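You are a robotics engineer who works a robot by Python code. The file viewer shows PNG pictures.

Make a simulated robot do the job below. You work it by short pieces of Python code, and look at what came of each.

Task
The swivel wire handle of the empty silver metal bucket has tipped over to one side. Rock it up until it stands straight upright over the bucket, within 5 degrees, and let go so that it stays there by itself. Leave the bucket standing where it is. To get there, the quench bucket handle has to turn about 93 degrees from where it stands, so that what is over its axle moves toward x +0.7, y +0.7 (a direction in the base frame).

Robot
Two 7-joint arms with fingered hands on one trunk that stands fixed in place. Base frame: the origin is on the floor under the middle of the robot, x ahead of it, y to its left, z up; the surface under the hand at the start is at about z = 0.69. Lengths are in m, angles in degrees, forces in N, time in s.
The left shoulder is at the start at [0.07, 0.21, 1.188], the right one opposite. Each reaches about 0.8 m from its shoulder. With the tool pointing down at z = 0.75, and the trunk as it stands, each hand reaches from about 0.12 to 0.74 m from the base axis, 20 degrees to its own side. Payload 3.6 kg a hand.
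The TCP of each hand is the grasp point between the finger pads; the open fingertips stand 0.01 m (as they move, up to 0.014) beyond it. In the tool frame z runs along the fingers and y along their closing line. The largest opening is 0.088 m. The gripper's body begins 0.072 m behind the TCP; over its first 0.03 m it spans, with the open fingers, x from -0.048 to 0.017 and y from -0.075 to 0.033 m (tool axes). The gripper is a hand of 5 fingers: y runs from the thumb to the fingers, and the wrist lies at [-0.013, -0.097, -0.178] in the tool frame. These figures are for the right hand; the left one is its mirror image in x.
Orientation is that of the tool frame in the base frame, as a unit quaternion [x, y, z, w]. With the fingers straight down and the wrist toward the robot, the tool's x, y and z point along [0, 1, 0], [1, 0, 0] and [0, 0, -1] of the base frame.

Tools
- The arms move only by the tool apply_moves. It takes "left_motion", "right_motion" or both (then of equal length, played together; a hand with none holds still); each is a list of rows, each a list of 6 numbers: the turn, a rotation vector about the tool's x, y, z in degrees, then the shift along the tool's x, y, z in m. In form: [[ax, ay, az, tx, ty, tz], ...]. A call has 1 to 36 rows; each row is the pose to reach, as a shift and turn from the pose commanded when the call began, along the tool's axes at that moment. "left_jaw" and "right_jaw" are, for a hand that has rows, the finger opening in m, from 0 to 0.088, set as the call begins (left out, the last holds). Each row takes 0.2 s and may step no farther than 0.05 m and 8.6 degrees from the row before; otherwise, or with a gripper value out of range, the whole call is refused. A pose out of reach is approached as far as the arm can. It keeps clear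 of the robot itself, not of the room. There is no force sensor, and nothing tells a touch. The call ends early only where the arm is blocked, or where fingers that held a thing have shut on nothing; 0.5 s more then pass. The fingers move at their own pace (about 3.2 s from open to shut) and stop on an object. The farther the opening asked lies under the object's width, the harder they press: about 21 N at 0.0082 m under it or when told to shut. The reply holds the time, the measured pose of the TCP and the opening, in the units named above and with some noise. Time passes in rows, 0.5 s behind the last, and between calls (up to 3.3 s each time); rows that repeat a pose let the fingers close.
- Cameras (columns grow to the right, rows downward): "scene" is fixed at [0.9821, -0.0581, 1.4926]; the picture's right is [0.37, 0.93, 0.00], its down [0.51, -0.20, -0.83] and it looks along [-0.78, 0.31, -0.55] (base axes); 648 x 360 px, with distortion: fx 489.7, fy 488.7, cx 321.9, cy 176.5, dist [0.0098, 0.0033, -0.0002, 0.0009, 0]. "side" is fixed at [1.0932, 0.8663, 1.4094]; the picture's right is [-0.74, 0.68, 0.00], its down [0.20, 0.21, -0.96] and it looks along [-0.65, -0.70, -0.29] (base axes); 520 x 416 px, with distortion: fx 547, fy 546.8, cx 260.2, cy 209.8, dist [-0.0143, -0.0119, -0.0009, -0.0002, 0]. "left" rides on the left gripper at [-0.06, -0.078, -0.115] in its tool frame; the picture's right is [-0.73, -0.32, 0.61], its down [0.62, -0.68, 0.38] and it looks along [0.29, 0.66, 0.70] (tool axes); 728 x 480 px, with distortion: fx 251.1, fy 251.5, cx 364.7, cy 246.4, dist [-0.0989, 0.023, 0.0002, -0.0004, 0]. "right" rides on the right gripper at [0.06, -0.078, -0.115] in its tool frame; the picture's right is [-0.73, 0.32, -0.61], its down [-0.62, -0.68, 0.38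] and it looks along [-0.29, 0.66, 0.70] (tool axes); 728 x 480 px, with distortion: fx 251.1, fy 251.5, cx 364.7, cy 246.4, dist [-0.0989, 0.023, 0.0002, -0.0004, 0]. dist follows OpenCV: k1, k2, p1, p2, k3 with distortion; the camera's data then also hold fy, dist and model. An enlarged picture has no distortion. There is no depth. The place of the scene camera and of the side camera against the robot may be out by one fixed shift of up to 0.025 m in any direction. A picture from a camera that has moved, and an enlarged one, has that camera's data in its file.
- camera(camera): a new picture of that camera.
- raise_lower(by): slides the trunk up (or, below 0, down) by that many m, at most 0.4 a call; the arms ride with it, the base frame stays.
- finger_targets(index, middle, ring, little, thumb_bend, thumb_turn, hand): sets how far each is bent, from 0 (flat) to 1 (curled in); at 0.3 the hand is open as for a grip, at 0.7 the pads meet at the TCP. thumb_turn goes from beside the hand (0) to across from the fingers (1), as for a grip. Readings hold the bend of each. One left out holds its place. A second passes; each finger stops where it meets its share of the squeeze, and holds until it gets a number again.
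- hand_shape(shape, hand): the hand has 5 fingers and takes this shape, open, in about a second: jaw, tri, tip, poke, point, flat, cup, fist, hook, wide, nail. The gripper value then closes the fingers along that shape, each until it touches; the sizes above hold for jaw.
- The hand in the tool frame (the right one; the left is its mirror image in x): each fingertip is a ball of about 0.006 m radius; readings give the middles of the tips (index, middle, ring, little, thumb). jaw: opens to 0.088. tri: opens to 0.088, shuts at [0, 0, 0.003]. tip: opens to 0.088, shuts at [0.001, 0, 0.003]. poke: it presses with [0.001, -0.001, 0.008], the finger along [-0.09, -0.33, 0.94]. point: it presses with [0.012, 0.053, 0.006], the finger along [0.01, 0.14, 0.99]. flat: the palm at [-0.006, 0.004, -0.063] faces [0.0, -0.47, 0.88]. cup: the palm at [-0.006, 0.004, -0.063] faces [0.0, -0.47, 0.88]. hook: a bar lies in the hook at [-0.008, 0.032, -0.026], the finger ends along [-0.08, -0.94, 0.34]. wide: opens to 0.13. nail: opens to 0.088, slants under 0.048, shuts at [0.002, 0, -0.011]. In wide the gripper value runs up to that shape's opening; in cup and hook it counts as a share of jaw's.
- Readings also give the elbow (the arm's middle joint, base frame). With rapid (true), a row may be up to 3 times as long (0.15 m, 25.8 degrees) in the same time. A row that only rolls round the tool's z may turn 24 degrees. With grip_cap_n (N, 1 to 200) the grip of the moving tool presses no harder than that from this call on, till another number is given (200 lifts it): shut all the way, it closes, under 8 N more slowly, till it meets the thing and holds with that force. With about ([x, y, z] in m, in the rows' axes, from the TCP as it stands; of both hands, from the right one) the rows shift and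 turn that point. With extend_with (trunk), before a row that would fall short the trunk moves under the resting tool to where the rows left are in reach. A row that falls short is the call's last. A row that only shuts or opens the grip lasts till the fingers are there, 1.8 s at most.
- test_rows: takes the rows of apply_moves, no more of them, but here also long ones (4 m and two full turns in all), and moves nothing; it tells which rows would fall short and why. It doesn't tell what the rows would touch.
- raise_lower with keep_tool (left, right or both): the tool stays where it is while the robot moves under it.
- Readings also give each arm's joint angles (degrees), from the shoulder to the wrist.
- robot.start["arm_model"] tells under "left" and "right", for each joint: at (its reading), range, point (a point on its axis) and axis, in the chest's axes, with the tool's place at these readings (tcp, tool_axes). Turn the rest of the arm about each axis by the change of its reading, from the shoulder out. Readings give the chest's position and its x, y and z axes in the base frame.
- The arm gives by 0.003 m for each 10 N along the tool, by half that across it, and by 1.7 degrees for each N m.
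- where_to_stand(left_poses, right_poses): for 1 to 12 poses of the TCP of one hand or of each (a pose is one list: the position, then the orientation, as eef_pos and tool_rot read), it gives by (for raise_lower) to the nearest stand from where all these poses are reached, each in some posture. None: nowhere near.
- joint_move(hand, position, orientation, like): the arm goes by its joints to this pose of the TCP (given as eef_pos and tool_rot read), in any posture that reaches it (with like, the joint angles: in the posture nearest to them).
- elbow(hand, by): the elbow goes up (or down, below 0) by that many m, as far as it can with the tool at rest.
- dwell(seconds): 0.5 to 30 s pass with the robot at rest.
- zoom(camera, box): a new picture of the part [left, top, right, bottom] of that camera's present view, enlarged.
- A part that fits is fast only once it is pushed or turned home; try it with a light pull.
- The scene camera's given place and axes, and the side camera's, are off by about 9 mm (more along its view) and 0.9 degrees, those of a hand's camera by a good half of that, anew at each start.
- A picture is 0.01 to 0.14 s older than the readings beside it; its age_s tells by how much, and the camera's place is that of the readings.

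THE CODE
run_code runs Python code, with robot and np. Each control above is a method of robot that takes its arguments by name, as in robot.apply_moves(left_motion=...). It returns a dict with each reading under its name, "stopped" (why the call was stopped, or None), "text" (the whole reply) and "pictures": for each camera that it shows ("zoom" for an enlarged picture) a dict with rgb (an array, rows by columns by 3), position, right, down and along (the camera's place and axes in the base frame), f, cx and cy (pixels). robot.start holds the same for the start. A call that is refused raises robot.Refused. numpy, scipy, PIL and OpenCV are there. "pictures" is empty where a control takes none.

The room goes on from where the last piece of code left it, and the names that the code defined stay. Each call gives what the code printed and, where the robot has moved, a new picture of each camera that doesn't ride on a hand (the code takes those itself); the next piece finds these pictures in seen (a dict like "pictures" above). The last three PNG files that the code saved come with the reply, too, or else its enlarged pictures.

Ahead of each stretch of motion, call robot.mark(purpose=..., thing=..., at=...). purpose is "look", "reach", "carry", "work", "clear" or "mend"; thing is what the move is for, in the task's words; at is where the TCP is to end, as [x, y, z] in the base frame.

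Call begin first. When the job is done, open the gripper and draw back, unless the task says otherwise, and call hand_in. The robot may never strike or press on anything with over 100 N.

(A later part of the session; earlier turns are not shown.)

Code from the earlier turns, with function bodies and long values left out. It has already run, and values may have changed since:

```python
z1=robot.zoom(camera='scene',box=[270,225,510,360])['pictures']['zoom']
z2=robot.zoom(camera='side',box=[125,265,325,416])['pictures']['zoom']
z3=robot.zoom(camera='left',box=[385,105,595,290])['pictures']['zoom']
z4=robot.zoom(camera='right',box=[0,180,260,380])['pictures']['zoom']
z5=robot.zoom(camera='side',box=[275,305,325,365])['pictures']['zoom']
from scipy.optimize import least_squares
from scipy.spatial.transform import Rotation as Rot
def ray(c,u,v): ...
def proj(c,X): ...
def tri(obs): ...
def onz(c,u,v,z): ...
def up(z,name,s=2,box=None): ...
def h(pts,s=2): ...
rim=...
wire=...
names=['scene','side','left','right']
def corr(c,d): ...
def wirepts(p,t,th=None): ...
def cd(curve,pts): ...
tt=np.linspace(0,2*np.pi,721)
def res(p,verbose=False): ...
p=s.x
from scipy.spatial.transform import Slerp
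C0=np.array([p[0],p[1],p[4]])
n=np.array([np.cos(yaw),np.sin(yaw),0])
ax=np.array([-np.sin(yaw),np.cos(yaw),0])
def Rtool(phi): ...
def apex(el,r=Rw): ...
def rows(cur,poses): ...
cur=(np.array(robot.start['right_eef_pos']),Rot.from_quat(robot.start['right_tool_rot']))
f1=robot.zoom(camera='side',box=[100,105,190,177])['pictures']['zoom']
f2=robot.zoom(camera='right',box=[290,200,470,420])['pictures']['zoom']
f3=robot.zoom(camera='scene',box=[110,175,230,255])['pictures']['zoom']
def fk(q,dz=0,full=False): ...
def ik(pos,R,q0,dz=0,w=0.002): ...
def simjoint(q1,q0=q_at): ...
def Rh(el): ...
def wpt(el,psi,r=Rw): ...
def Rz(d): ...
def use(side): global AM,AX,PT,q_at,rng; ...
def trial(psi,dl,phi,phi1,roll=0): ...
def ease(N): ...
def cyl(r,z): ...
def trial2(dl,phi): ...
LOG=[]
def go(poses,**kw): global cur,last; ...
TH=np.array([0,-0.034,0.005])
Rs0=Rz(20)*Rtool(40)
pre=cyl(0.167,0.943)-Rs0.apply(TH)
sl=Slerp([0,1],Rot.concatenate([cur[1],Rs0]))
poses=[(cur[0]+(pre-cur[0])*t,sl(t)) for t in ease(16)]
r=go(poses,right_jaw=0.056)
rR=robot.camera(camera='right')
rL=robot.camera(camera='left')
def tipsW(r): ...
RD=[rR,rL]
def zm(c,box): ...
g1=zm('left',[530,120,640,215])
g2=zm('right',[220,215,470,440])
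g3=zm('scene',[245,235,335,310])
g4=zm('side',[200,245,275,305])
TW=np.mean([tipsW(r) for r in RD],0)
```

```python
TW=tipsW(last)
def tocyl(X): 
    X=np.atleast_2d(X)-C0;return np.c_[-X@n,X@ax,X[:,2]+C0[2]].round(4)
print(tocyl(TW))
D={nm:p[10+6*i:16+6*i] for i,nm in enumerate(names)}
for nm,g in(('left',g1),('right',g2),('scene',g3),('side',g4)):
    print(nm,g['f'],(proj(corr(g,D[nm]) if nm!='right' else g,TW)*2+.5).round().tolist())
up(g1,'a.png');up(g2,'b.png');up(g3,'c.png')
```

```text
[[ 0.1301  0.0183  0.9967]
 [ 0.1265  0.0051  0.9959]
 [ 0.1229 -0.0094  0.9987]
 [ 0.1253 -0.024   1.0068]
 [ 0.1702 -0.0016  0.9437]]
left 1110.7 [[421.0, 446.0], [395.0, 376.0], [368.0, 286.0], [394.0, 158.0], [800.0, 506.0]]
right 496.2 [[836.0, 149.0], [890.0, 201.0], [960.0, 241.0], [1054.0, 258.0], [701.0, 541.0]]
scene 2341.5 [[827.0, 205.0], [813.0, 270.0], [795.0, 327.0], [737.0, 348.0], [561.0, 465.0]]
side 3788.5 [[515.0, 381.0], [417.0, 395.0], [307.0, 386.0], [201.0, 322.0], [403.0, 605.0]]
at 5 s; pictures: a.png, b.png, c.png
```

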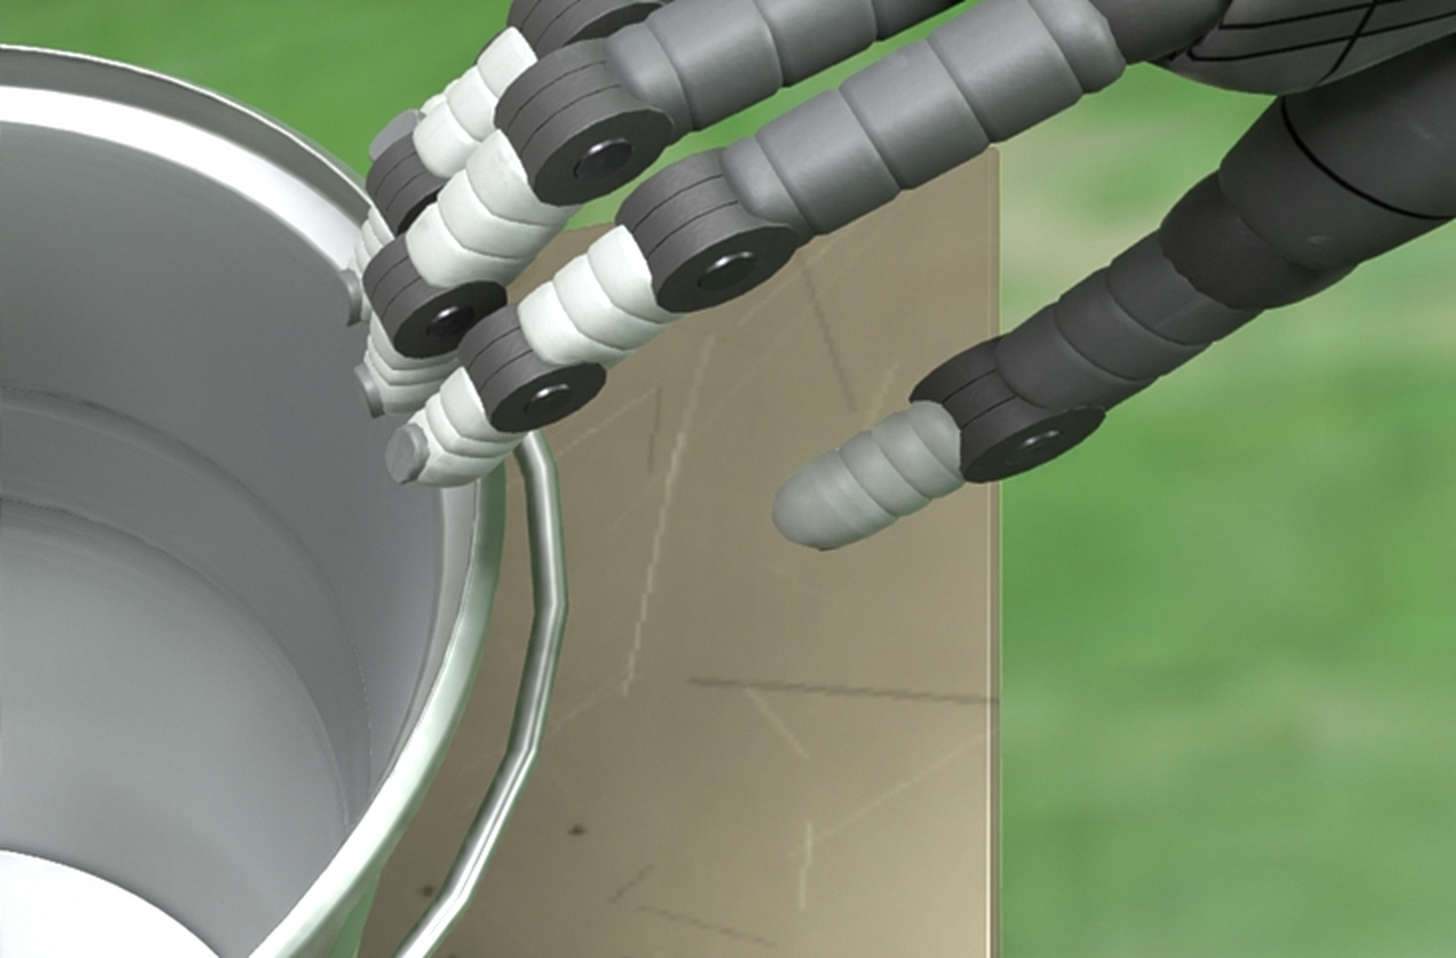

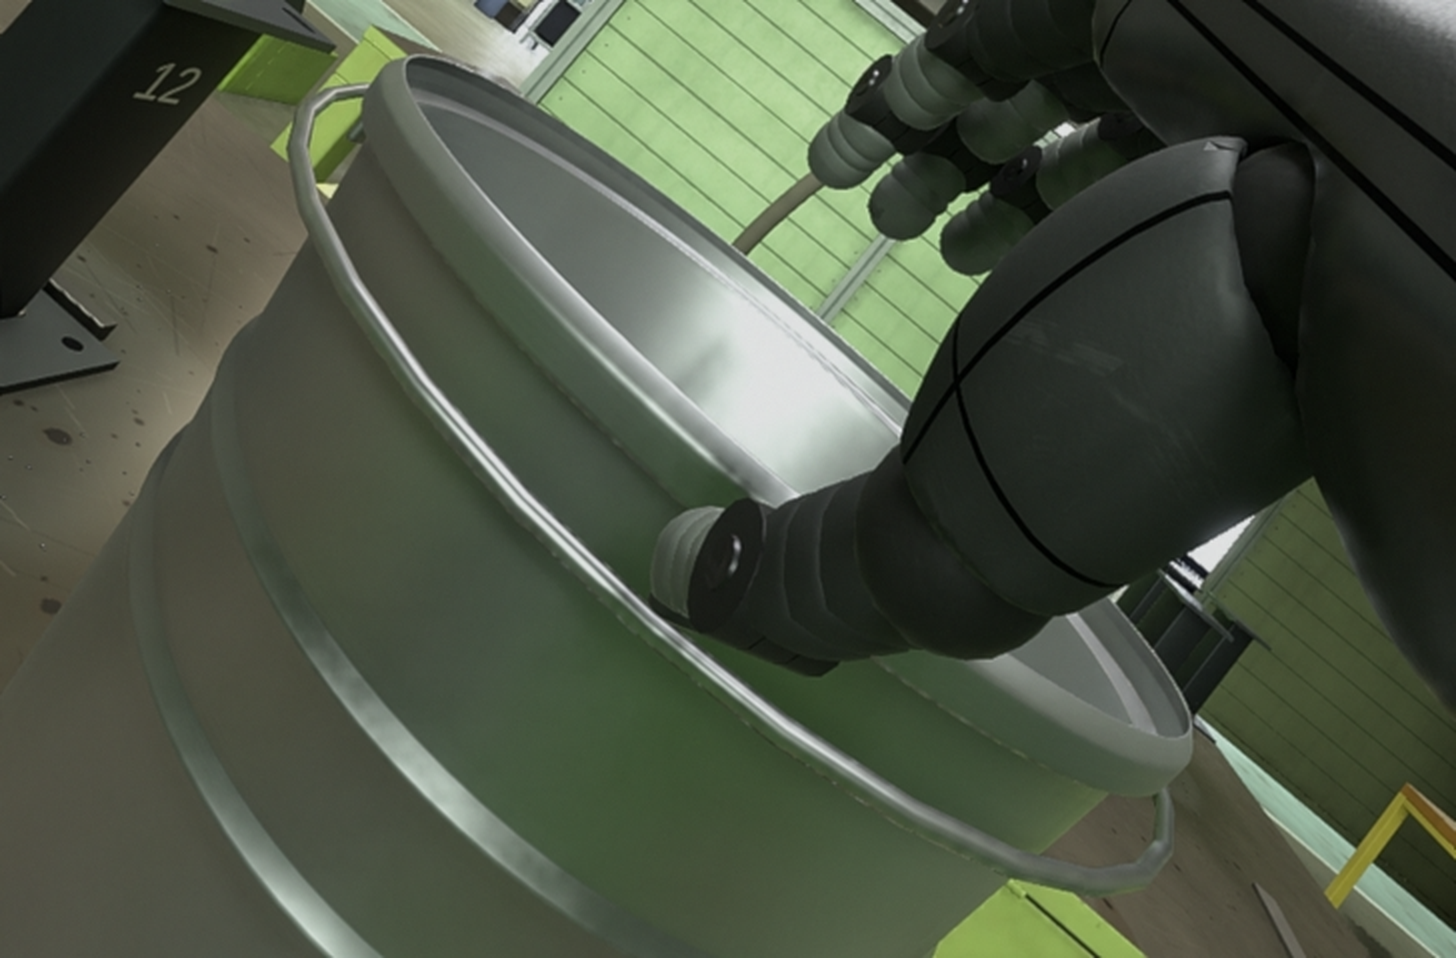

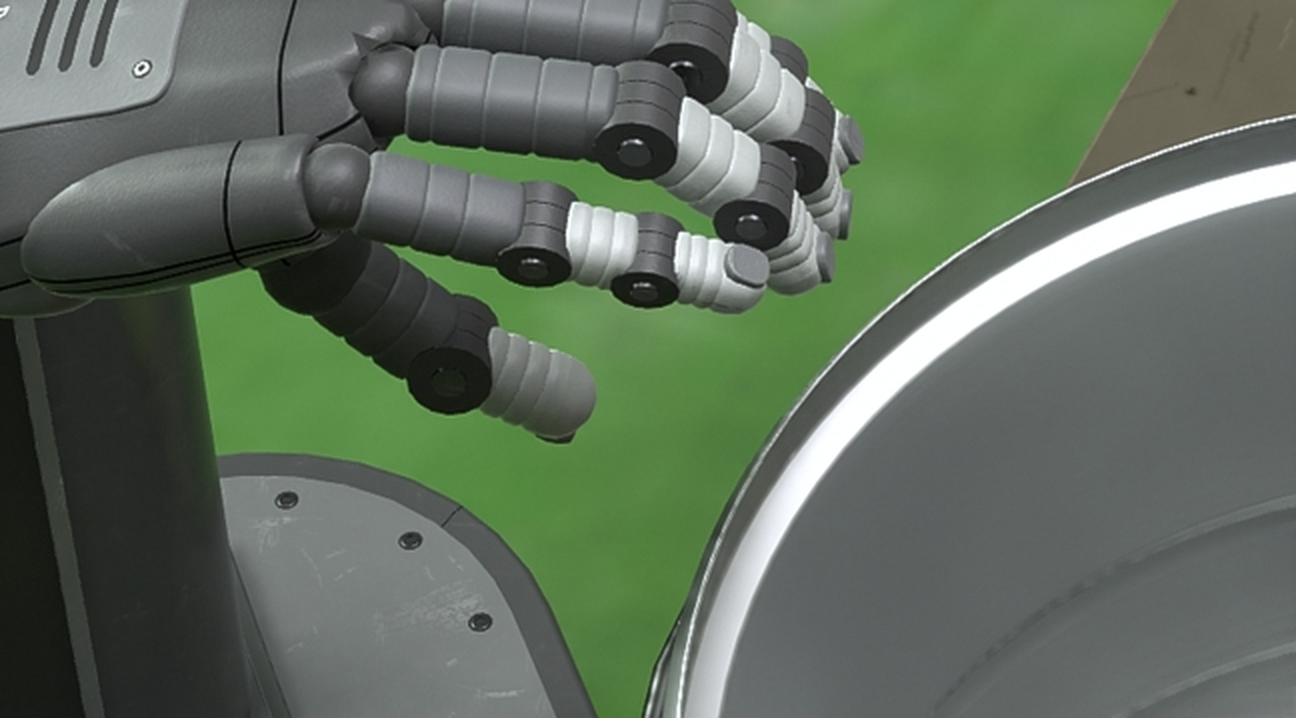

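```python
def corr2(c,d,e=np.zeros(6)):
    c=dict(c);M=np.c_[c['right'],c['down'],c['along']];R=Rot.from_rotvec(M@(d[:3]+e[:3])).as_matrix()
    for k in('right','down','along'): c[k]=R@c[k]
    c['position']=c['position']+M@(d[3:]+e[3:]);return c
TW0=tipsW(robot.start)
PICS=[
 dict(cam='left',c=z3,rim=rim['left'][1],wire=wire['left'][1],piv=[(h([(537,805)])[0],1)]),
 dict(cam='right',c=z4,rim=rim['right'][1],wire=wire['right'][1],piv=[(h([(1164,185)])[0],-1)]),
 dict(cam='side',c=z2,rim=rim['side'][1],piv=[(h([(62,387)])[0],-1),(h([(941,399)])[0],1)]),
 dict(cam='side',c=z5,piv=[(np.array([303,222.]),1)]),
 dict(cam='scene',c=z1,rim=rim['scene'][1],wire=wire['scene'][1]),
 dict(cam='left',c=g1,rim=h([(5,46),(150,76),(270,131),(350,193),(477,520),(470,600),(435,700),(370,815),(300,900)]),wire=h([(540,470),(551,608),(521,752),(455,902)]),
      pts=[(TW[4],h([(820,501)])[0],6),(TW[0],h([(440,448)])[0],8)]),
 dict(cam='right',c=g2,rim=h([(420,56),(470,68),(540,108),(640,178),(740,251),(830,326),(905,395),(408,85),(450,160),(530,255),(640,362),(1120,608),(1170,672),(1190,725),(1160,738),(1080,712)]),
      wire=h([(360,91),(322,100),(299,145),(312,210),(352,288),(420,385),(510,490),(620,595),(725,686),(840,768),(945,828),(1030,866),(1100,880),(1145,868),(1164,835),(1162,798)]),
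      pts=[(TW[0],h([(840,155)])[0],2),(TW[1],h([(902,206)])[0],2),(TW[2],h([(972,243)])[0],2),(TW[4],h([(698,555)])[0],4)]),
 dict(cam='scene',c=g3,rim=h([(1290,117),(1180,144),(1070,186),(960,252),(870,327),(790,420),(730,525),(692,630),(682,710)]),
      pts=[(TW[4],h([(558,398)])[0],2),(TW[3],h([(737,283)])[0],2),(TW[2],h([(795,262)])[0],3)]),
 dict(cam='side',c=g4,rim=h([(5,662),(150,641),(350,632),(550,639),(750,668),(900,706),(1035,753)]),
      pts=[(TW[4],h([(438,541)])[0],2),(TW[0],h([(547,323)])[0],2),(TW[1],h([(448,339)])[0],2),(TW[2],h([(345,327)])[0],2),(TW[3],h([(239,264)])[0],2)]),
 dict(cam='side',c=f1,pts=[(TW0[4],np.array([399,294.]),3),(TW0[0],np.array([147,344.]),3)]),
 dict(cam='scene',c=f3,pts=[(TW0[0],np.array([428,262.]),4),(TW0[1],np.array([361,288.]),4),(TW0[2],np.array([295,293.]),4),(TW0[3],np.array([212,242.]),4)]),
 dict(cam='right',c=f2,pts=[(TW0[0],np.array([360,80.]),3),(TW0[1],np.array([388,106.]),3),(TW0[2],np.array([421,126.]),3)]),
]
def res2(x,verbose=False):
    D={nm:x[10+6*i:16+6*i] for i,nm in enumerate(names)};r=[];lab=[]
    C=np.c_[x[0]+x[3]*np.cos(tt),x[1]+x[3]*np.sin(tt),x[2]+0*tt];W=wirepts(x,np.linspace(0,np.pi,181))
    for i,Q in enumerate(PICS):
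        e=x[34+6*i:40+6*i];c=corr2(Q['c'],D[Q['cam']],e)
        if 'rim' in Q: r.append(cd(proj(c,C),Q['rim'])/1.5);lab.append((i,'rim'))
        if 'wire' in Q: r.append(cd(proj(c,W),Q['wire'])/1.2);lab.append((i,'wire'))
        for q,s in Q.get('piv',[]): r.append((proj(c,W[0 if s>0 else -1])[0]-q)/(c['f']/500));lab.append((i,'piv'))
        for X,q,s in Q.get('pts',[]): r.append((proj(c,X)[0]-q)/s);lab.append((i,'pt'))
        hand=Q['cam'] in('left','right')
        r.append(np.r_[e[:3]/np.radians(.15 if hand else .05),e[3:]/(.001 if hand else .0003)]);lab.append((i,'e'))
    for nm in names:
        k=1 if nm in('scene','side') else .55
        r.append(np.r_[D[nm][:3]/np.radians(.55*k),D[nm][3:]/(0.012 if k==1 else 0.003)]);lab.append(nm)
    if verbose:
        for l,v in zip(lab,r): print(l,np.round(v,1))
    return np.concatenate(r)
s2=least_squares(res2,np.r_[p[:10],np.zeros(24+6*len(PICS))],x_scale=0.01,loss='soft_l1',max_nfev=30);x=s2.x;res2(x,True)
cov=np.linalg.inv(s2.jac.T@s2.jac)
print(np.round(x[:10],4),np.degrees(x[7:9]),np.round(np.sqrt(np.diag(cov))[:10],4));print(np.round(x[10:34].reshape(4,6),4))
print(tocyl(wirepts(x,np.array([np.pi/2]))))
```

```text
(0, 'rim') [ 0.2 -0.2 -0.2  0.2  0.  -0.1 -0.1  0.5  0.8  0.3  0.2 -0.4 -0.1 -0.2 -0.9  1.7  1.1  0.1]
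(0, 'wire') [ 0.1 -0.3 -0.1  0.7  0.5 -0.1  0.  -0.2  0.1 -0.5 -0.2]
(0, 'piv') [-0.   0.8]
(0, 'e') [-0.2 -0.1  0.2  0.2  0.   0.3]
(1, 'rim') [ 0.1 -1.5 -0.  -0.4 -1.7 -1.1 -1.2 -0.4 -0.3  0.2 -0.8]
(1, 'wire') [ 0.2 -0.1  0.3  0.3  0.2  0.4  0.4  0.4  0.3  0.3  0.2]
(1, 'piv') [-0.7  0.1]
(1, 'e') [-0.1  0.5 -0.   0.4  0.4  0.4]
(2, 'rim') [ 0.4  0.6  0.3  0.2 -0.4 -0.  -0.2  0.2 -0.5 -0.3  0.   1.5 -0.  -1.2 -0.4]
(2, 'piv') [ 0.4 -0.1]
(2, 'piv') [-0.1  0.1]
(2, 'e') [-0.4 -0.1 -0.1 -0.1  0.1 -0. ]
(3, 'piv') [-0.3 -0.1]
(3, 'e') [ 0.  -0.1  0.  -0.1 -0.   0. ]
(4, 'rim') [-0.6 -1.1 -1.   0.6  1.6  2.5  1.5  0.3  1.4 -0.5 -0.8]
(4, 'wire') [ 0.6 -0.4 -0.3  0.1 -2. ]
(4, 'e') [-0.   0.1  0.1  0.1  0.  -0. ]
(5, 'rim') [ 1.6  0.4 -0.8 -1.5  0.2  2.   1.3  0.1 -1.8]
(5, 'wire') [ 0.1 -0.4 -1.1  0.7]
(5, 'pt') [0.2 0.4]
(5, 'pt') [ 0.1 -0.3]
(5, 'e') [ 0.   0.3 -0.  -0.  -0.2  0. ]
(6, 'rim') [ 0.   0.9  0.3 -0.4  0.3  0.1 -0.7 -1.   0.2  0.8  0.3  0.5  1.1  0.6  0.1  2.6]
(6, 'wire') [-0.3 -0.1 -0.1  0.2 -0.   0.   0.4 -0.4  0.3 -0.  -0.7 -0.1  0.  -0.2 -0.1 -0.2]
(6, 'pt') [ 0.6 -0.5]
(6, 'pt') [-0.9 -0.1]
(6, 'pt') [-0.3  0.9]
(6, 'pt') [0.7 0.9]
(6, 'e') [-0.3 -0.8  0.3 -0.1  0.1 -0.2]
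(7, 'rim') [-1.2 -0.2  0.7  0.2 -0.2 -0.3 -0.3  0.6 -0.2]
(7, 'pt') [0.8 0.5]
(7, 'pt') [-0.3  0.7]
(7, 'pt') [-0.4  0.4]
(7, 'e') [-0.5 -0.2 -0.1 -0.1  0.2 -0.1]
(8, 'rim') [-0.2  0.4  0.   0.4  0.  -0.3  0.1]
(8, 'pt') [-0.4  0.9]
(8, 'pt') [ 0.3 -0.5]
(8, 'pt') [ 0.8 -0.9]
(8, 'pt') [-0.5 -0.1]
(8, 'pt') [-0.3  0.1]
(8, 'e') [-0.1 -0.3  0.  -0.1 -0.  -0. ]
(9, 'pt') [0. 0.]
(9, 'pt') [ 0.7 -0.5]
(9, 'e') [ 0.4  0.7  0.1  0.2 -0.1  0. ]
(10, 'pt') [-1.1 -0. ]
(10, 'pt') [ 0.5 -1.3]
(10, 'pt') [-0.5 -0.4]
(10, 'pt') [1.1 0.4]
(10, 'e') [ 0.4  0.1  0.1  0.  -0.3  0.1]
(11, 'pt') [0.1 0.4]
(11, 'pt') [-0.6 -0.5]
(11, 'pt') [ 0.  -0.7]
(11, 'e') [ 0.3 -0.2 -0.1 -0.3 -0.8  0.1]
scene [-2.1 -0.5  2.2  1.7 -0.5 -1.2]
side [-0.9  0.2  0.5 -0.6 -0.3 -1.3]
left [-0.3  0.4  0.3  0.5 -0.6  2. ]
right [-0.3 -0.8  0.4  0.  -0.4  1.7]
[0.5941 0.2117 0.948  0.1366 0.9286 0.146  0.1457 0.7891 1.6199 0.9947] [45.21220637 92.81059872] [0.0007 0.0007 0.0004 0.0005 0.0008 0.0007 0.0006 0.0057 0.0052 0.0147]
[[-0.0202 -0.0051  0.0209  0.0202 -0.0066 -0.0142]
 [-0.009   0.0017  0.0053 -0.0074 -0.0034 -0.0152]
 [-0.0018  0.0022  0.0015  0.0016 -0.0017  0.006 ]
 [-0.0017 -0.0043  0.0024  0.0001 -0.0011  0.0052]]
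[[ 0.1413 -0.005   0.9215]]
at 5 s; pictures: none, as the robot has not moved
```

```python
from scipy.interpolate import CubicSpline
C0=np.array([x[0],x[1],x[4]]);yaw=x[7];Rw=0.1458
n=np.array([np.cos(yaw),np.sin(yaw),0]);ax=np.array([-np.sin(yaw),np.cos(yaw),0])
D={nm:x[10+6*i:16+6*i] for i,nm in enumerate(names)}
TH=np.array([0,-0.0347,0.003])
th0=cur[0]+cur[1].apply(TH);print(tocyl(th0))
K=np.array([th0,cyl(.163,.921),cyl(.157,.9085),cyl(.149,.907)])
u=np.r_[0,np.cumsum(np.linalg.norm(np.diff(K,axis=0),axis=1))];cs=CubicSpline(u/u[-1],K,bc_type='natural')
poses=[(cs(t)-Rs0.apply(TH),Rs0) for t in ease(7)]
print(tocyl(np.array([cs(t) for t in ease(7)])))
tr=robot.test_rows(right_motion=rows(cur,poses))['text'];print(tr)
if tr.startswith('every'):
    robot.mark(purpose='reach',thing='wire handle of the bucket',at=[float(v) for v in poses[-1][0]])
    r=go(poses);print(tocyl(tipsW(r)))
    g1=zm('left',[540,140,620,210]);g2=zm('right',[240,230,450,420])
    TW=tipsW(r)
    for nm,g in(('left',g1),('right',g2)): print(nm,(proj(corr2(g,D[nm]),np.r_[TW[4:5],[apex(-2.8,Rw)]])*2+.5).round().tolist())
    up(g1,'a.png');up(g2,'b.png')
```

```text
[[0.1731 0.0042 0.9437]]
[[ 0.172   0.0037  0.9418]
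 [ 0.1692  0.0023  0.9363]
 [ 0.1653  0.0007  0.9279]
 [ 0.1619 -0.0001  0.9171]
 [ 0.1576 -0.      0.9089]
 [ 0.1515  0.      0.9071]
 [ 0.149  -0.      0.907 ]]
every row is in reach
right fingertips at the last pose, as now bent (base frame): [[0.503, 0.146, 0.96], [0.515, 0.14, 0.96], [0.527, 0.133, 0.963], [0.536, 0.121, 0.97], [0.488, 0.104, 0.907]]
stopped None t 6.5 pos [0.4966, 0.1219, 0.9341] err [-0.0009 -0.0022 -0.0014] [-0.16 -0.21  0.07]
gap 0.0563 tips [[0.0051, 0.0345, 0.0033], [-0.0085, 0.0332, 0.0029], [-0.0234, 0.0343, 0.0], [-0.0363, 0.0359, -0.0107], [0.0, -0.0347, 0.003]] q [47.2, 26.5, -74.7, 97.9, -157.6, 2.2, -150.5] chest [0.0023, 0.0019, 1.1883]
[[ 0.111   0.0191  0.9585]
 [ 0.1074  0.0059  0.9577]
 [ 0.1038 -0.0086  0.9605]
 [ 0.1062 -0.0231  0.9686]
 [ 0.1511 -0.0009  0.9055]]
left [[634.0, 608.0], [574.0, 543.0]]
right [[685.0, 621.0], [780.0, 479.0]]
at 6 s; pictures: scene, side, a.png, b.png
```

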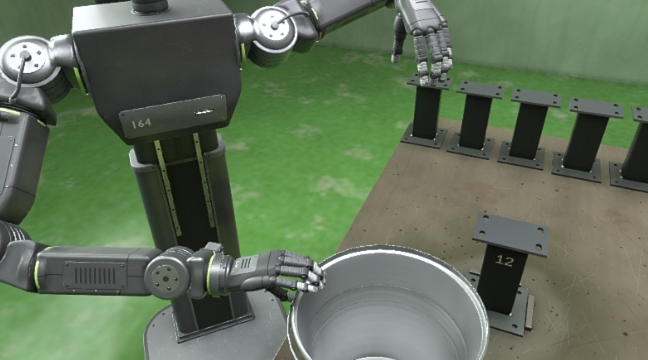

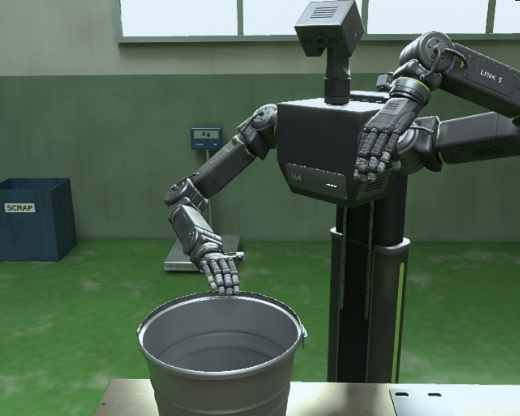

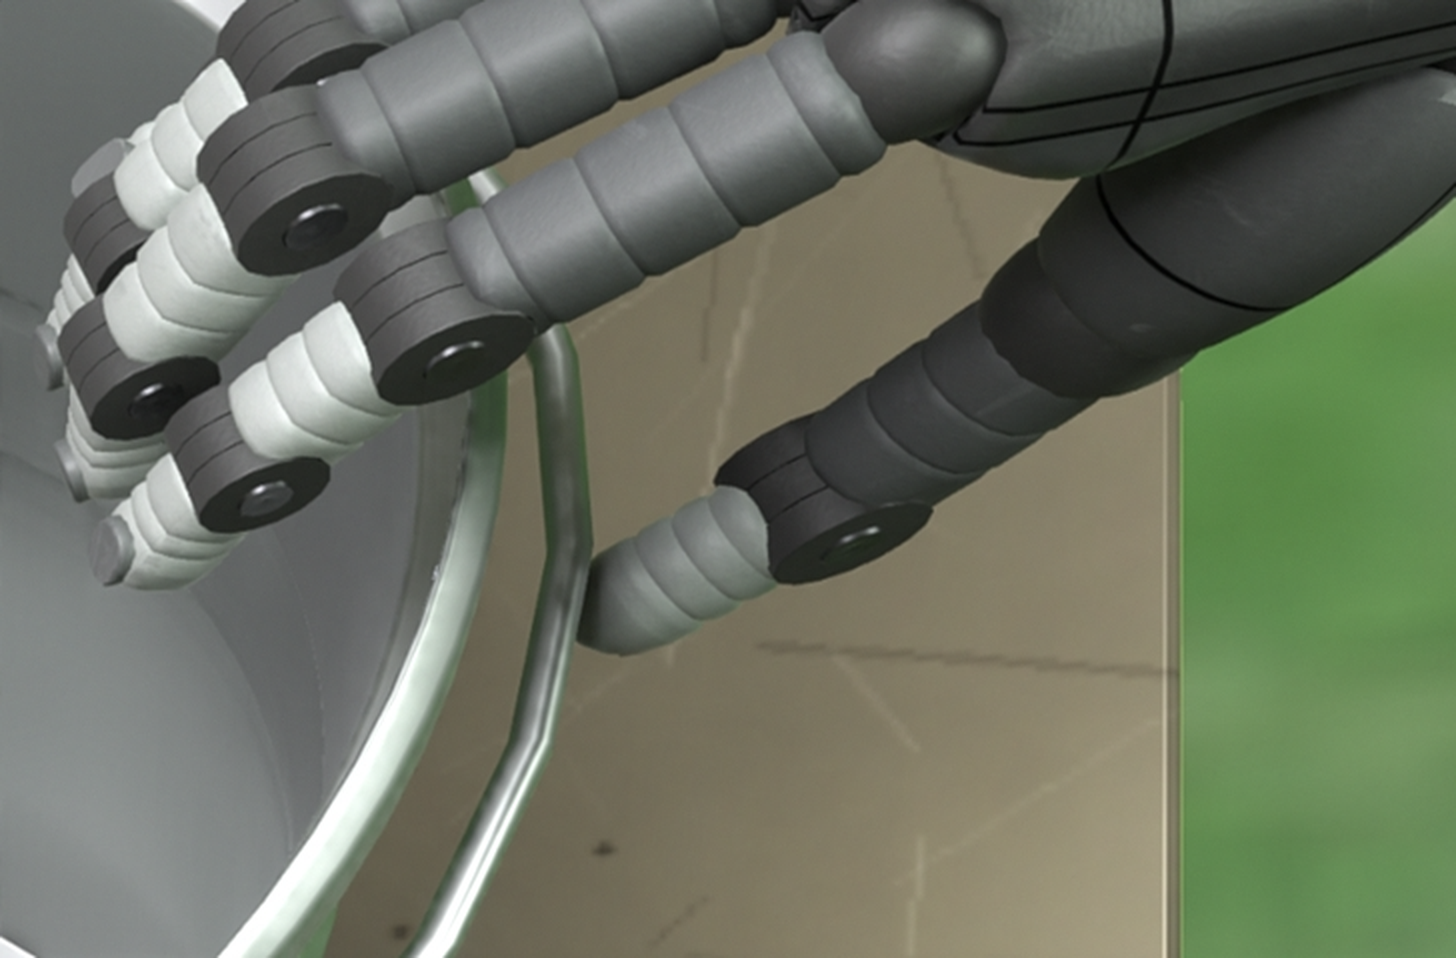

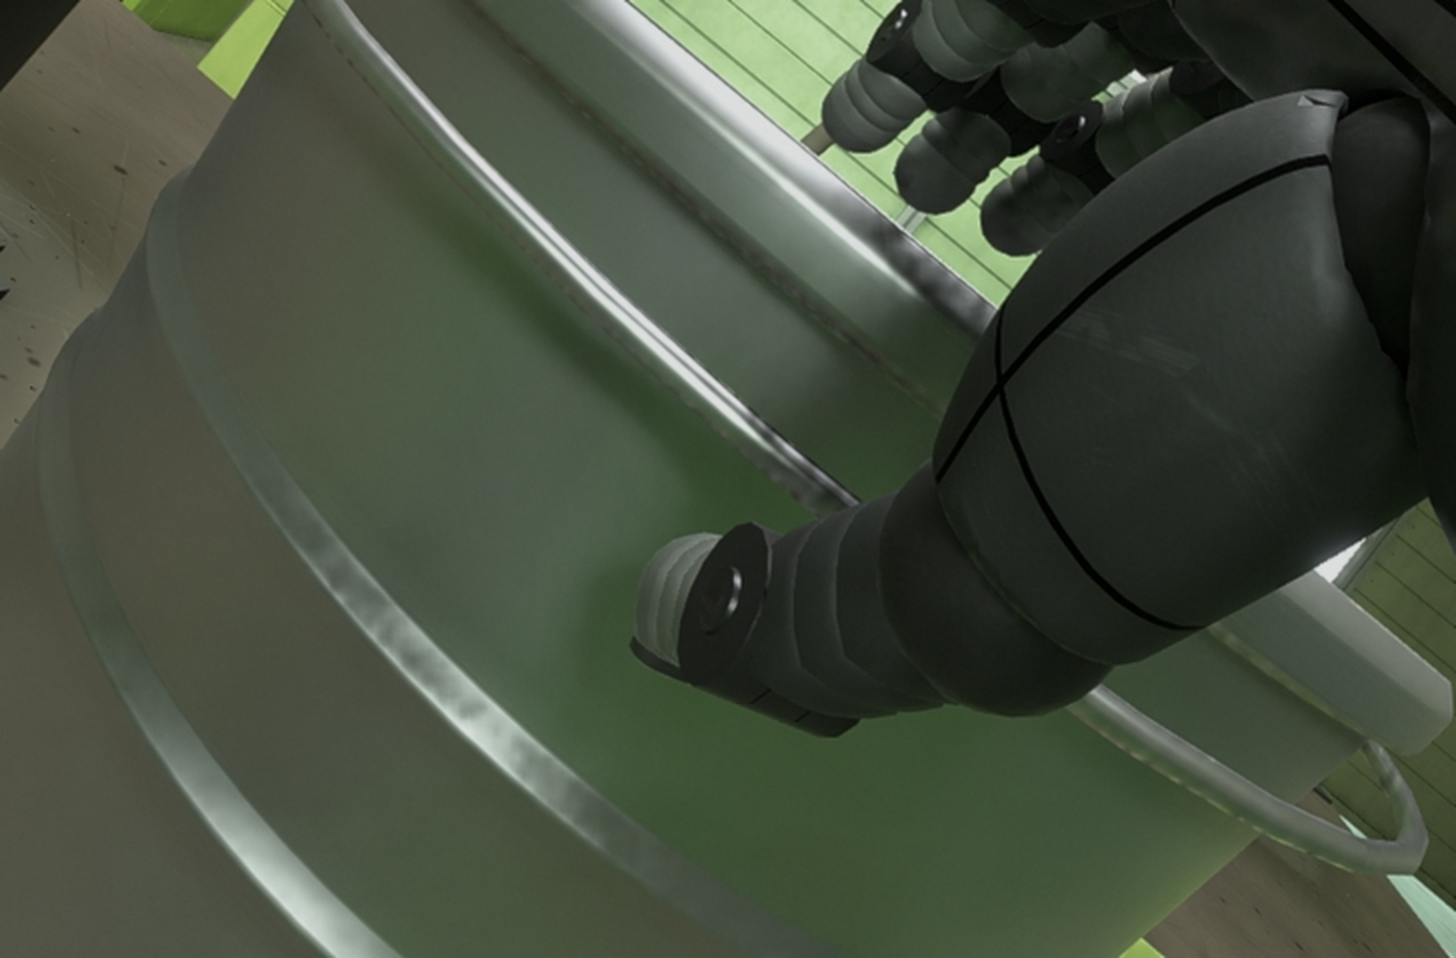

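```python
c=corr2(g1,D['left'])
print('thumb',tocyl(onz(c,*h([(632,598)])[0],.9055)),'wire',tocyl(onz(c,*h([(570,550)])[0],.9215)))
for q in[(506,430),(497,510),(478,585),(450,660)]:
    X=tocyl(onz(c,*h([q])[0],.941))[0];print('rim',X,np.hypot(X[0],X[1]))
def sm(t): t=np.clip(t,0,1);return t*t*(3-2*t)
s3=Slerp([0,1],Rot.concatenate([Rs0,Rtool(59)]))
def liftpose(el):
    R=s3(sm((el-10)/34));rr=np.interp(el,[-8.3,-6,0,11,22,44],[.1505,.1488,.1484,.1486,.1465,.1455])
    return (apex(el,rr)-R.apply(TH),R)
els=-8.3+52.3*ease(16)
posesA=[liftpose(e) for e in els]
T=tocyl(posesA[-1][0])[0];print(np.hypot(T[0],T[2]-C0[2]),np.degrees(np.arctan2(T[2]-C0[2],T[0])))
posesB=[(apex(58+32*t,.1445),Rtool(59+27*t)) for t in ease(10)]
print(robot.test_rows(right_motion=rows(cur,posesA+posesB))['text'])
```

```text
thumb [[ 0.1509 -0.0023  0.9055]] wire [[0.1453 0.0009 0.9215]]
rim [ 0.1395 -0.0028  0.941 ] 0.13952809752877735
rim [0.1392 0.0079 0.941 ] 0.13942399363093858
rim [0.138  0.0176 0.941 ] 0.1391177918168629
rim [0.136  0.0271 0.941 ] 0.13867375382530034
0.14362254788693118 57.81557918653516
every row is in reach
right fingertips at the last pose, as now bent (base frame): [[0.614, 0.237, 1.072], [0.624, 0.227, 1.073], [0.634, 0.217, 1.076], [0.644, 0.208, 1.086], [0.569, 0.184, 1.068]]
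at 6 s; pictures: scene, side
```

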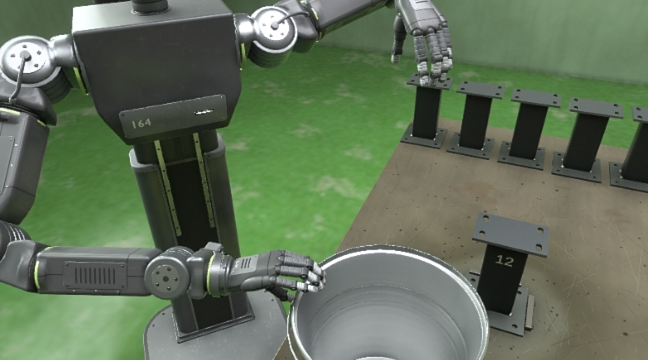

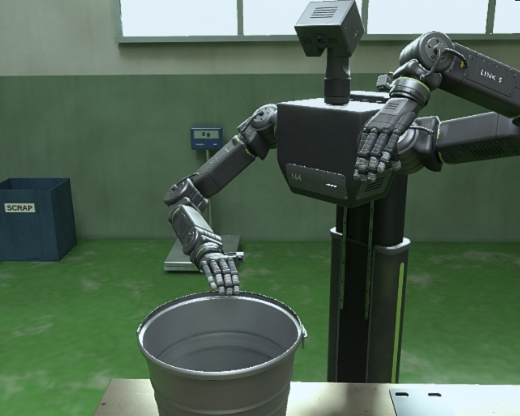

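```python
def liftpose(el):
    R=s3(sm((el-10)/34));rr=np.interp(el,[-8.3,-6,0,11,22,44],[.1505,.1480,.1477,.1479,.1458,.1450])
    return (apex(el,rr)-R.apply(TH),R)
posesA=[liftpose(e) for e in els]
robot.mark(purpose='work',thing='wire handle of the bucket',at=[float(v) for v in posesA[-1][0]])
r=go(posesA);TW=tipsW(r)
def pol(X):
    T=tocyl(X);return np.c_[np.hypot(T[:,0],T[:,2]-C0[2]),np.degrees(np.arctan2(T[:,2]-C0[2],T[:,0])),T[:,1]].round(4)
print(pol(TW))
def zat(nm,X,w,hh):
    c=robot.camera(camera=nm)['pictures'][nm];u,v=proj(corr2(c,D[nm]),X)[0];H,W=c['rgb'].shape[:2]
    return zm(nm,[int(max(0,u-w)),int(max(0,v-hh)),int(min(W,u+w)),int(min(H,v+hh))])
g1=zat('left',TW[4],50,40);g2=zat('right',TW[4],140,100);g3=zat('scene',TW[4],60,40)
up(g1,'a.png');up(g2,'b.png');up(g3,'c.png')
```

```text
stopped None t 10.0 pos [0.5409, 0.1551, 1.0511] err [ 0.0004 -0.0026  0.0013] [ 0.   -0.02 -0.02]
gap 0.0559 tips [[0.0051, 0.0345, 0.0033], [-0.0085, 0.0332, 0.0029], [-0.0234, 0.0343, 0.0], [-0.0363, 0.0359, -0.0107], [-0.0007, -0.0343, 0.0022]] q [65.3, 12.4, -68.5, 101.6, -153.9, 53.8, -136.9] chest [0.0025, 0.0021, 1.1883]
[[ 0.145  71.3343  0.003 ]
 [ 0.1451 70.8101 -0.0106]
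 [ 0.1482 71.0214 -0.0255]
 [ 0.159  70.7622 -0.0384]
 [ 0.1476 44.1638 -0.0029]]
at 10 s; pictures: scene, side, a.png, b.png, c.png
```

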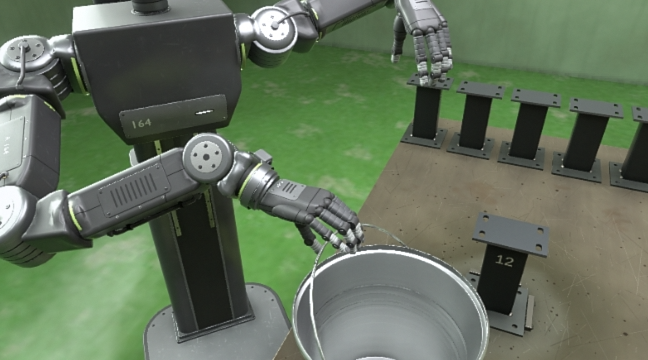

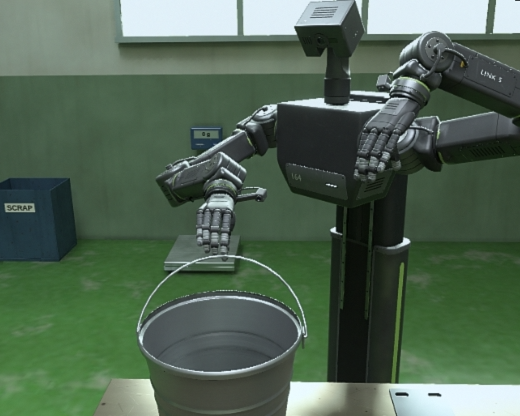

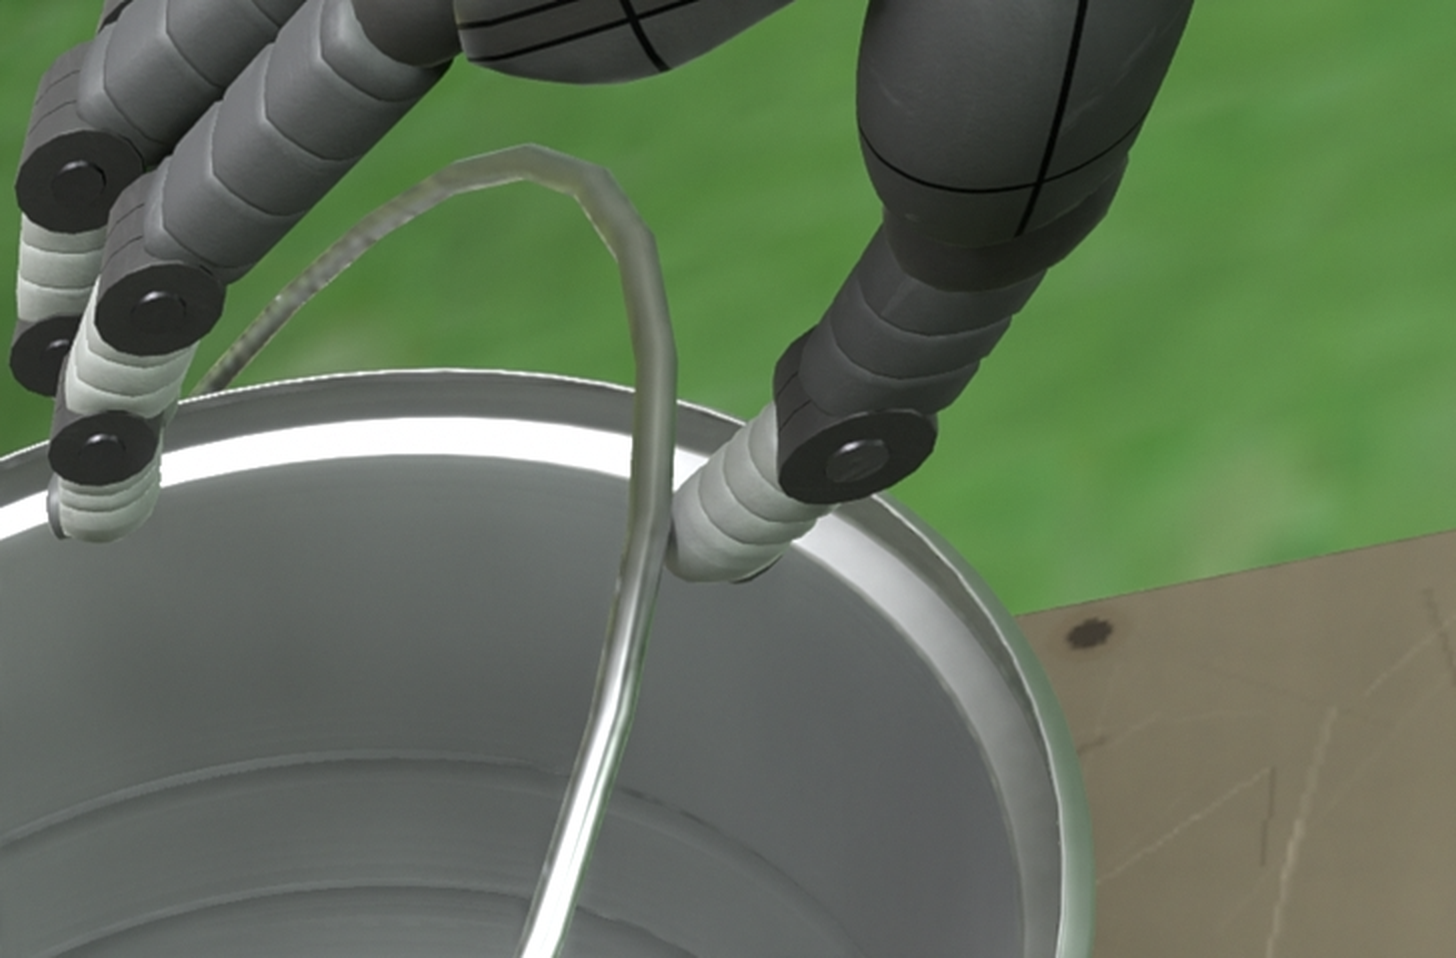

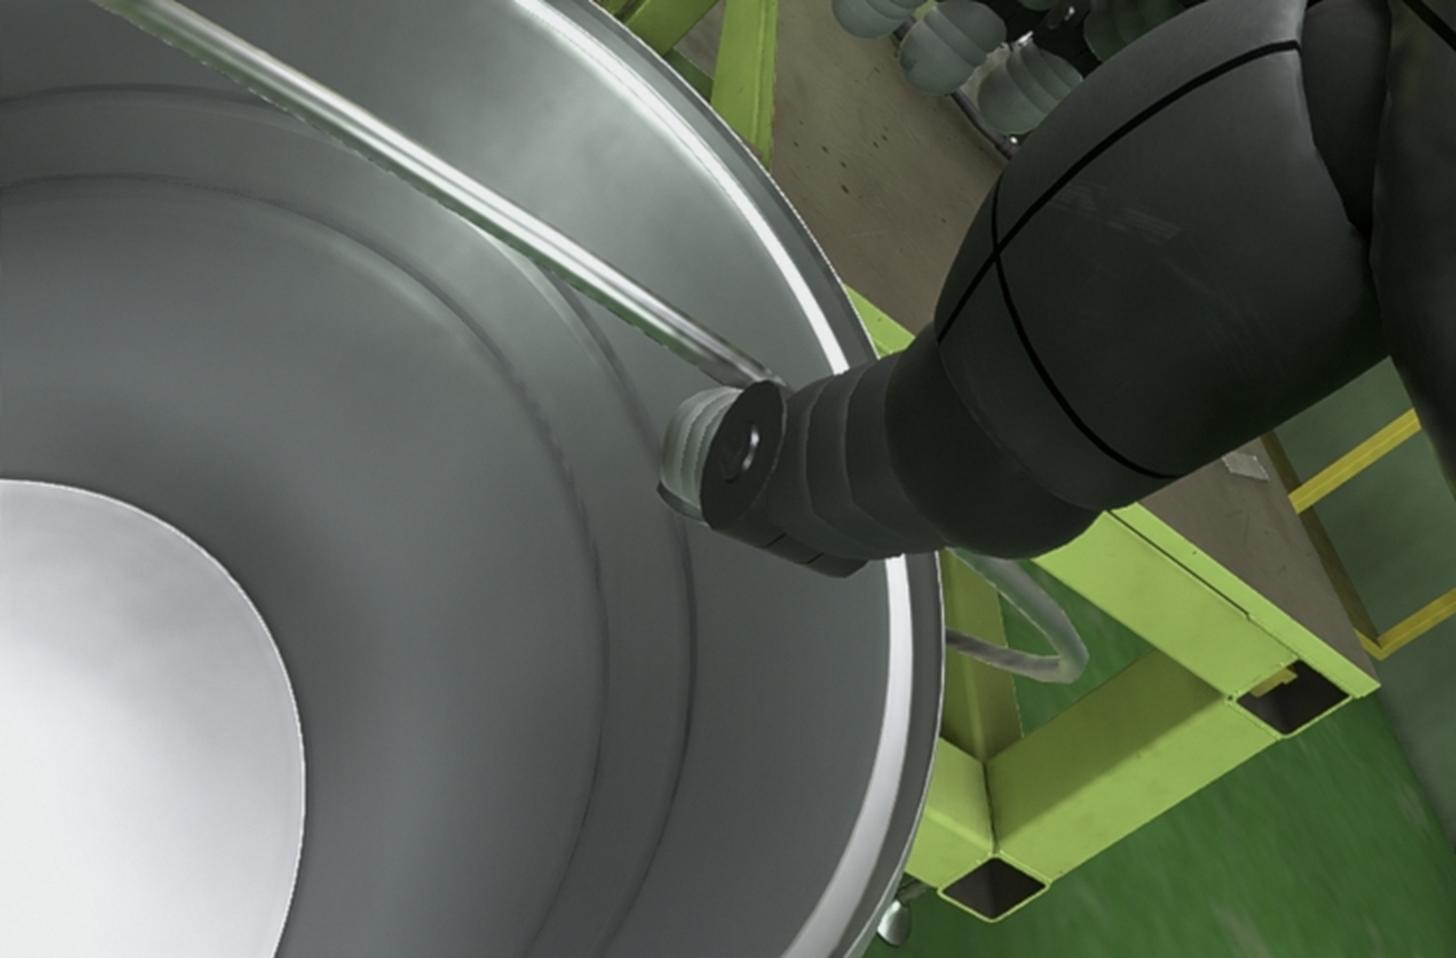

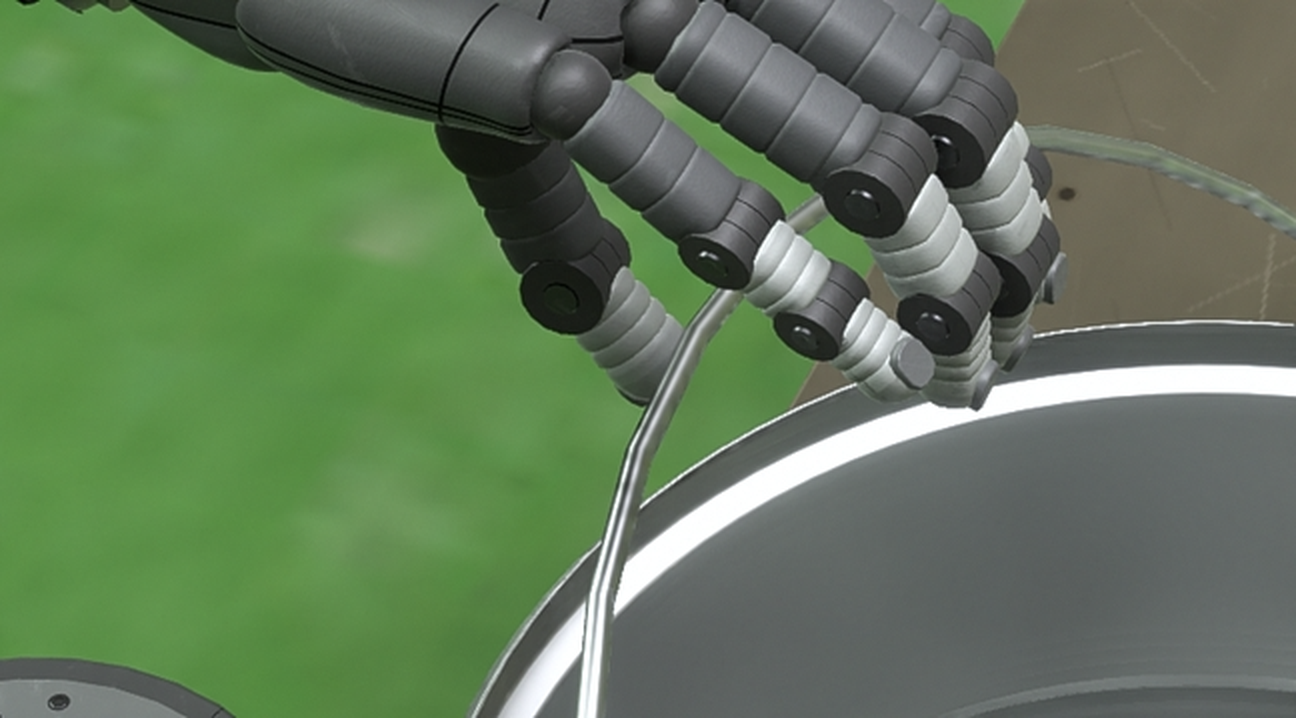

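```python
posesB=[(apex(57.8+32.6*t,.1436+.001*t),Rtool(59+27*t)) for t in ease(14)]
tr=robot.test_rows(right_motion=rows(cur,posesB))['text'];print(tr)
if tr.startswith('every'):
    robot.mark(purpose='work',thing='wire handle of the bucket',at=[float(v) for v in posesB[-1][0]])
    r=go(posesB,right_jaw=0.0,grip_cap_n=8);TW=tipsW(r);print(pol(TW));print(r['text'])
    M=C0+[0,0,.07]
    g1=zat('left',M,115,115);g3=zat('scene',M,130,100);g4=zat('side',M,105,84)
    g2=robot.camera(camera='right')['pictures']['right']
    up(g1,'a.png');up(g2,'b.png');up(g3,'c.png')
```

```text
every row is in reach
right fingertips at the last pose, as now bent (base frame): [[0.615, 0.237, 1.072], [0.625, 0.227, 1.073], [0.635, 0.218, 1.076], [0.644, 0.209, 1.087], [0.57, 0.186, 1.07]]
stopped None t 13.2 pos [0.5936, 0.2094, 1.0722] err [-0.0012 -0.003  -0.001 ] [-0.17  0.11 -0.07]
gap 0.0 tips [[0.0036, 0.0, 0.0031], [-0.0099, 0.0004, 0.0031], [-0.0239, 0.0022, 0.0006], [-0.0355, -0.0003, -0.0099], [0.0001, -0.0088, 0.003]] q [92.2, -11.2, -80.3, 51.6, -107.4, 59.2, -159.9] chest [0.0029, 0.0024, 1.1864]
[[ 0.1405 89.2658  0.0023]
 [ 0.1405 89.4697 -0.0112]
 [ 0.1431 90.1202 -0.0252]
 [ 0.1534 88.9166 -0.0368]
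 [ 0.1403 85.7094 -0.0012]]
t: 13.2
left_eef_pos: [0.3673, 0.3578, 1.2062]
left_tool_rot: [0.708, 0.707, -0.003, 0.0]
left_finger_gap: 0.0877
left_shape: jaw
left_bend: [0.3, 0.3, 0.3, 0.3, 0.3, 0.97]
left_fingertips: [[-0.0041, 0.0488, 0.0017], [0.0084, 0.0499, 0.0028], [0.0234, 0.0498, 0.0003], [0.036, 0.0472, -0.0153], [0.0001, -0.0498, 0.0005]]
left_joint angles: [41.2, 105.2, -4.6, 126.6, 102.1, -80.9, 34.5]
left_elbow: [0.0419, 0.5066, 1.2669]
right_eef_pos: [0.5936, 0.2094, 1.0722]
right_tool_rot: [0.38, 0.924, 0.034, 0.013]
right_finger_gap: 0.0
right_shape: jaw
right_bend: [0.71, 0.72, 0.71, 0.72, 0.68, 1.0]
right_fingertips: [[0.0036, 0.0, 0.0031], [-0.0099, 0.0004, 0.0031], [-0.0239, 0.0022, 0.0006], [-0.0355, -0.0003, -0.0099], [0.0001, -0.0088, 0.003]]
right_joint angles: [92.2, -11.2, -80.3, 51.6, -107.4, 59.2, -159.9]
right_elbow: [0.3646, -0.1235, 1.2022]
right joints allow a turn about the tool's z of: [40.0, 0.0]
trunk travel left (down, up): [-0.723, 0.217]
chest position: [0.0029, 0.0024, 1.1864]
chest axes: [[1.0, 0.0001, -0.0029], [-0.0001, 1.0, -0.0025], [0.0029, 0.0025, 1.0]]
at 13 s; pictures: scene, side, a.png, b.png, c.png
```

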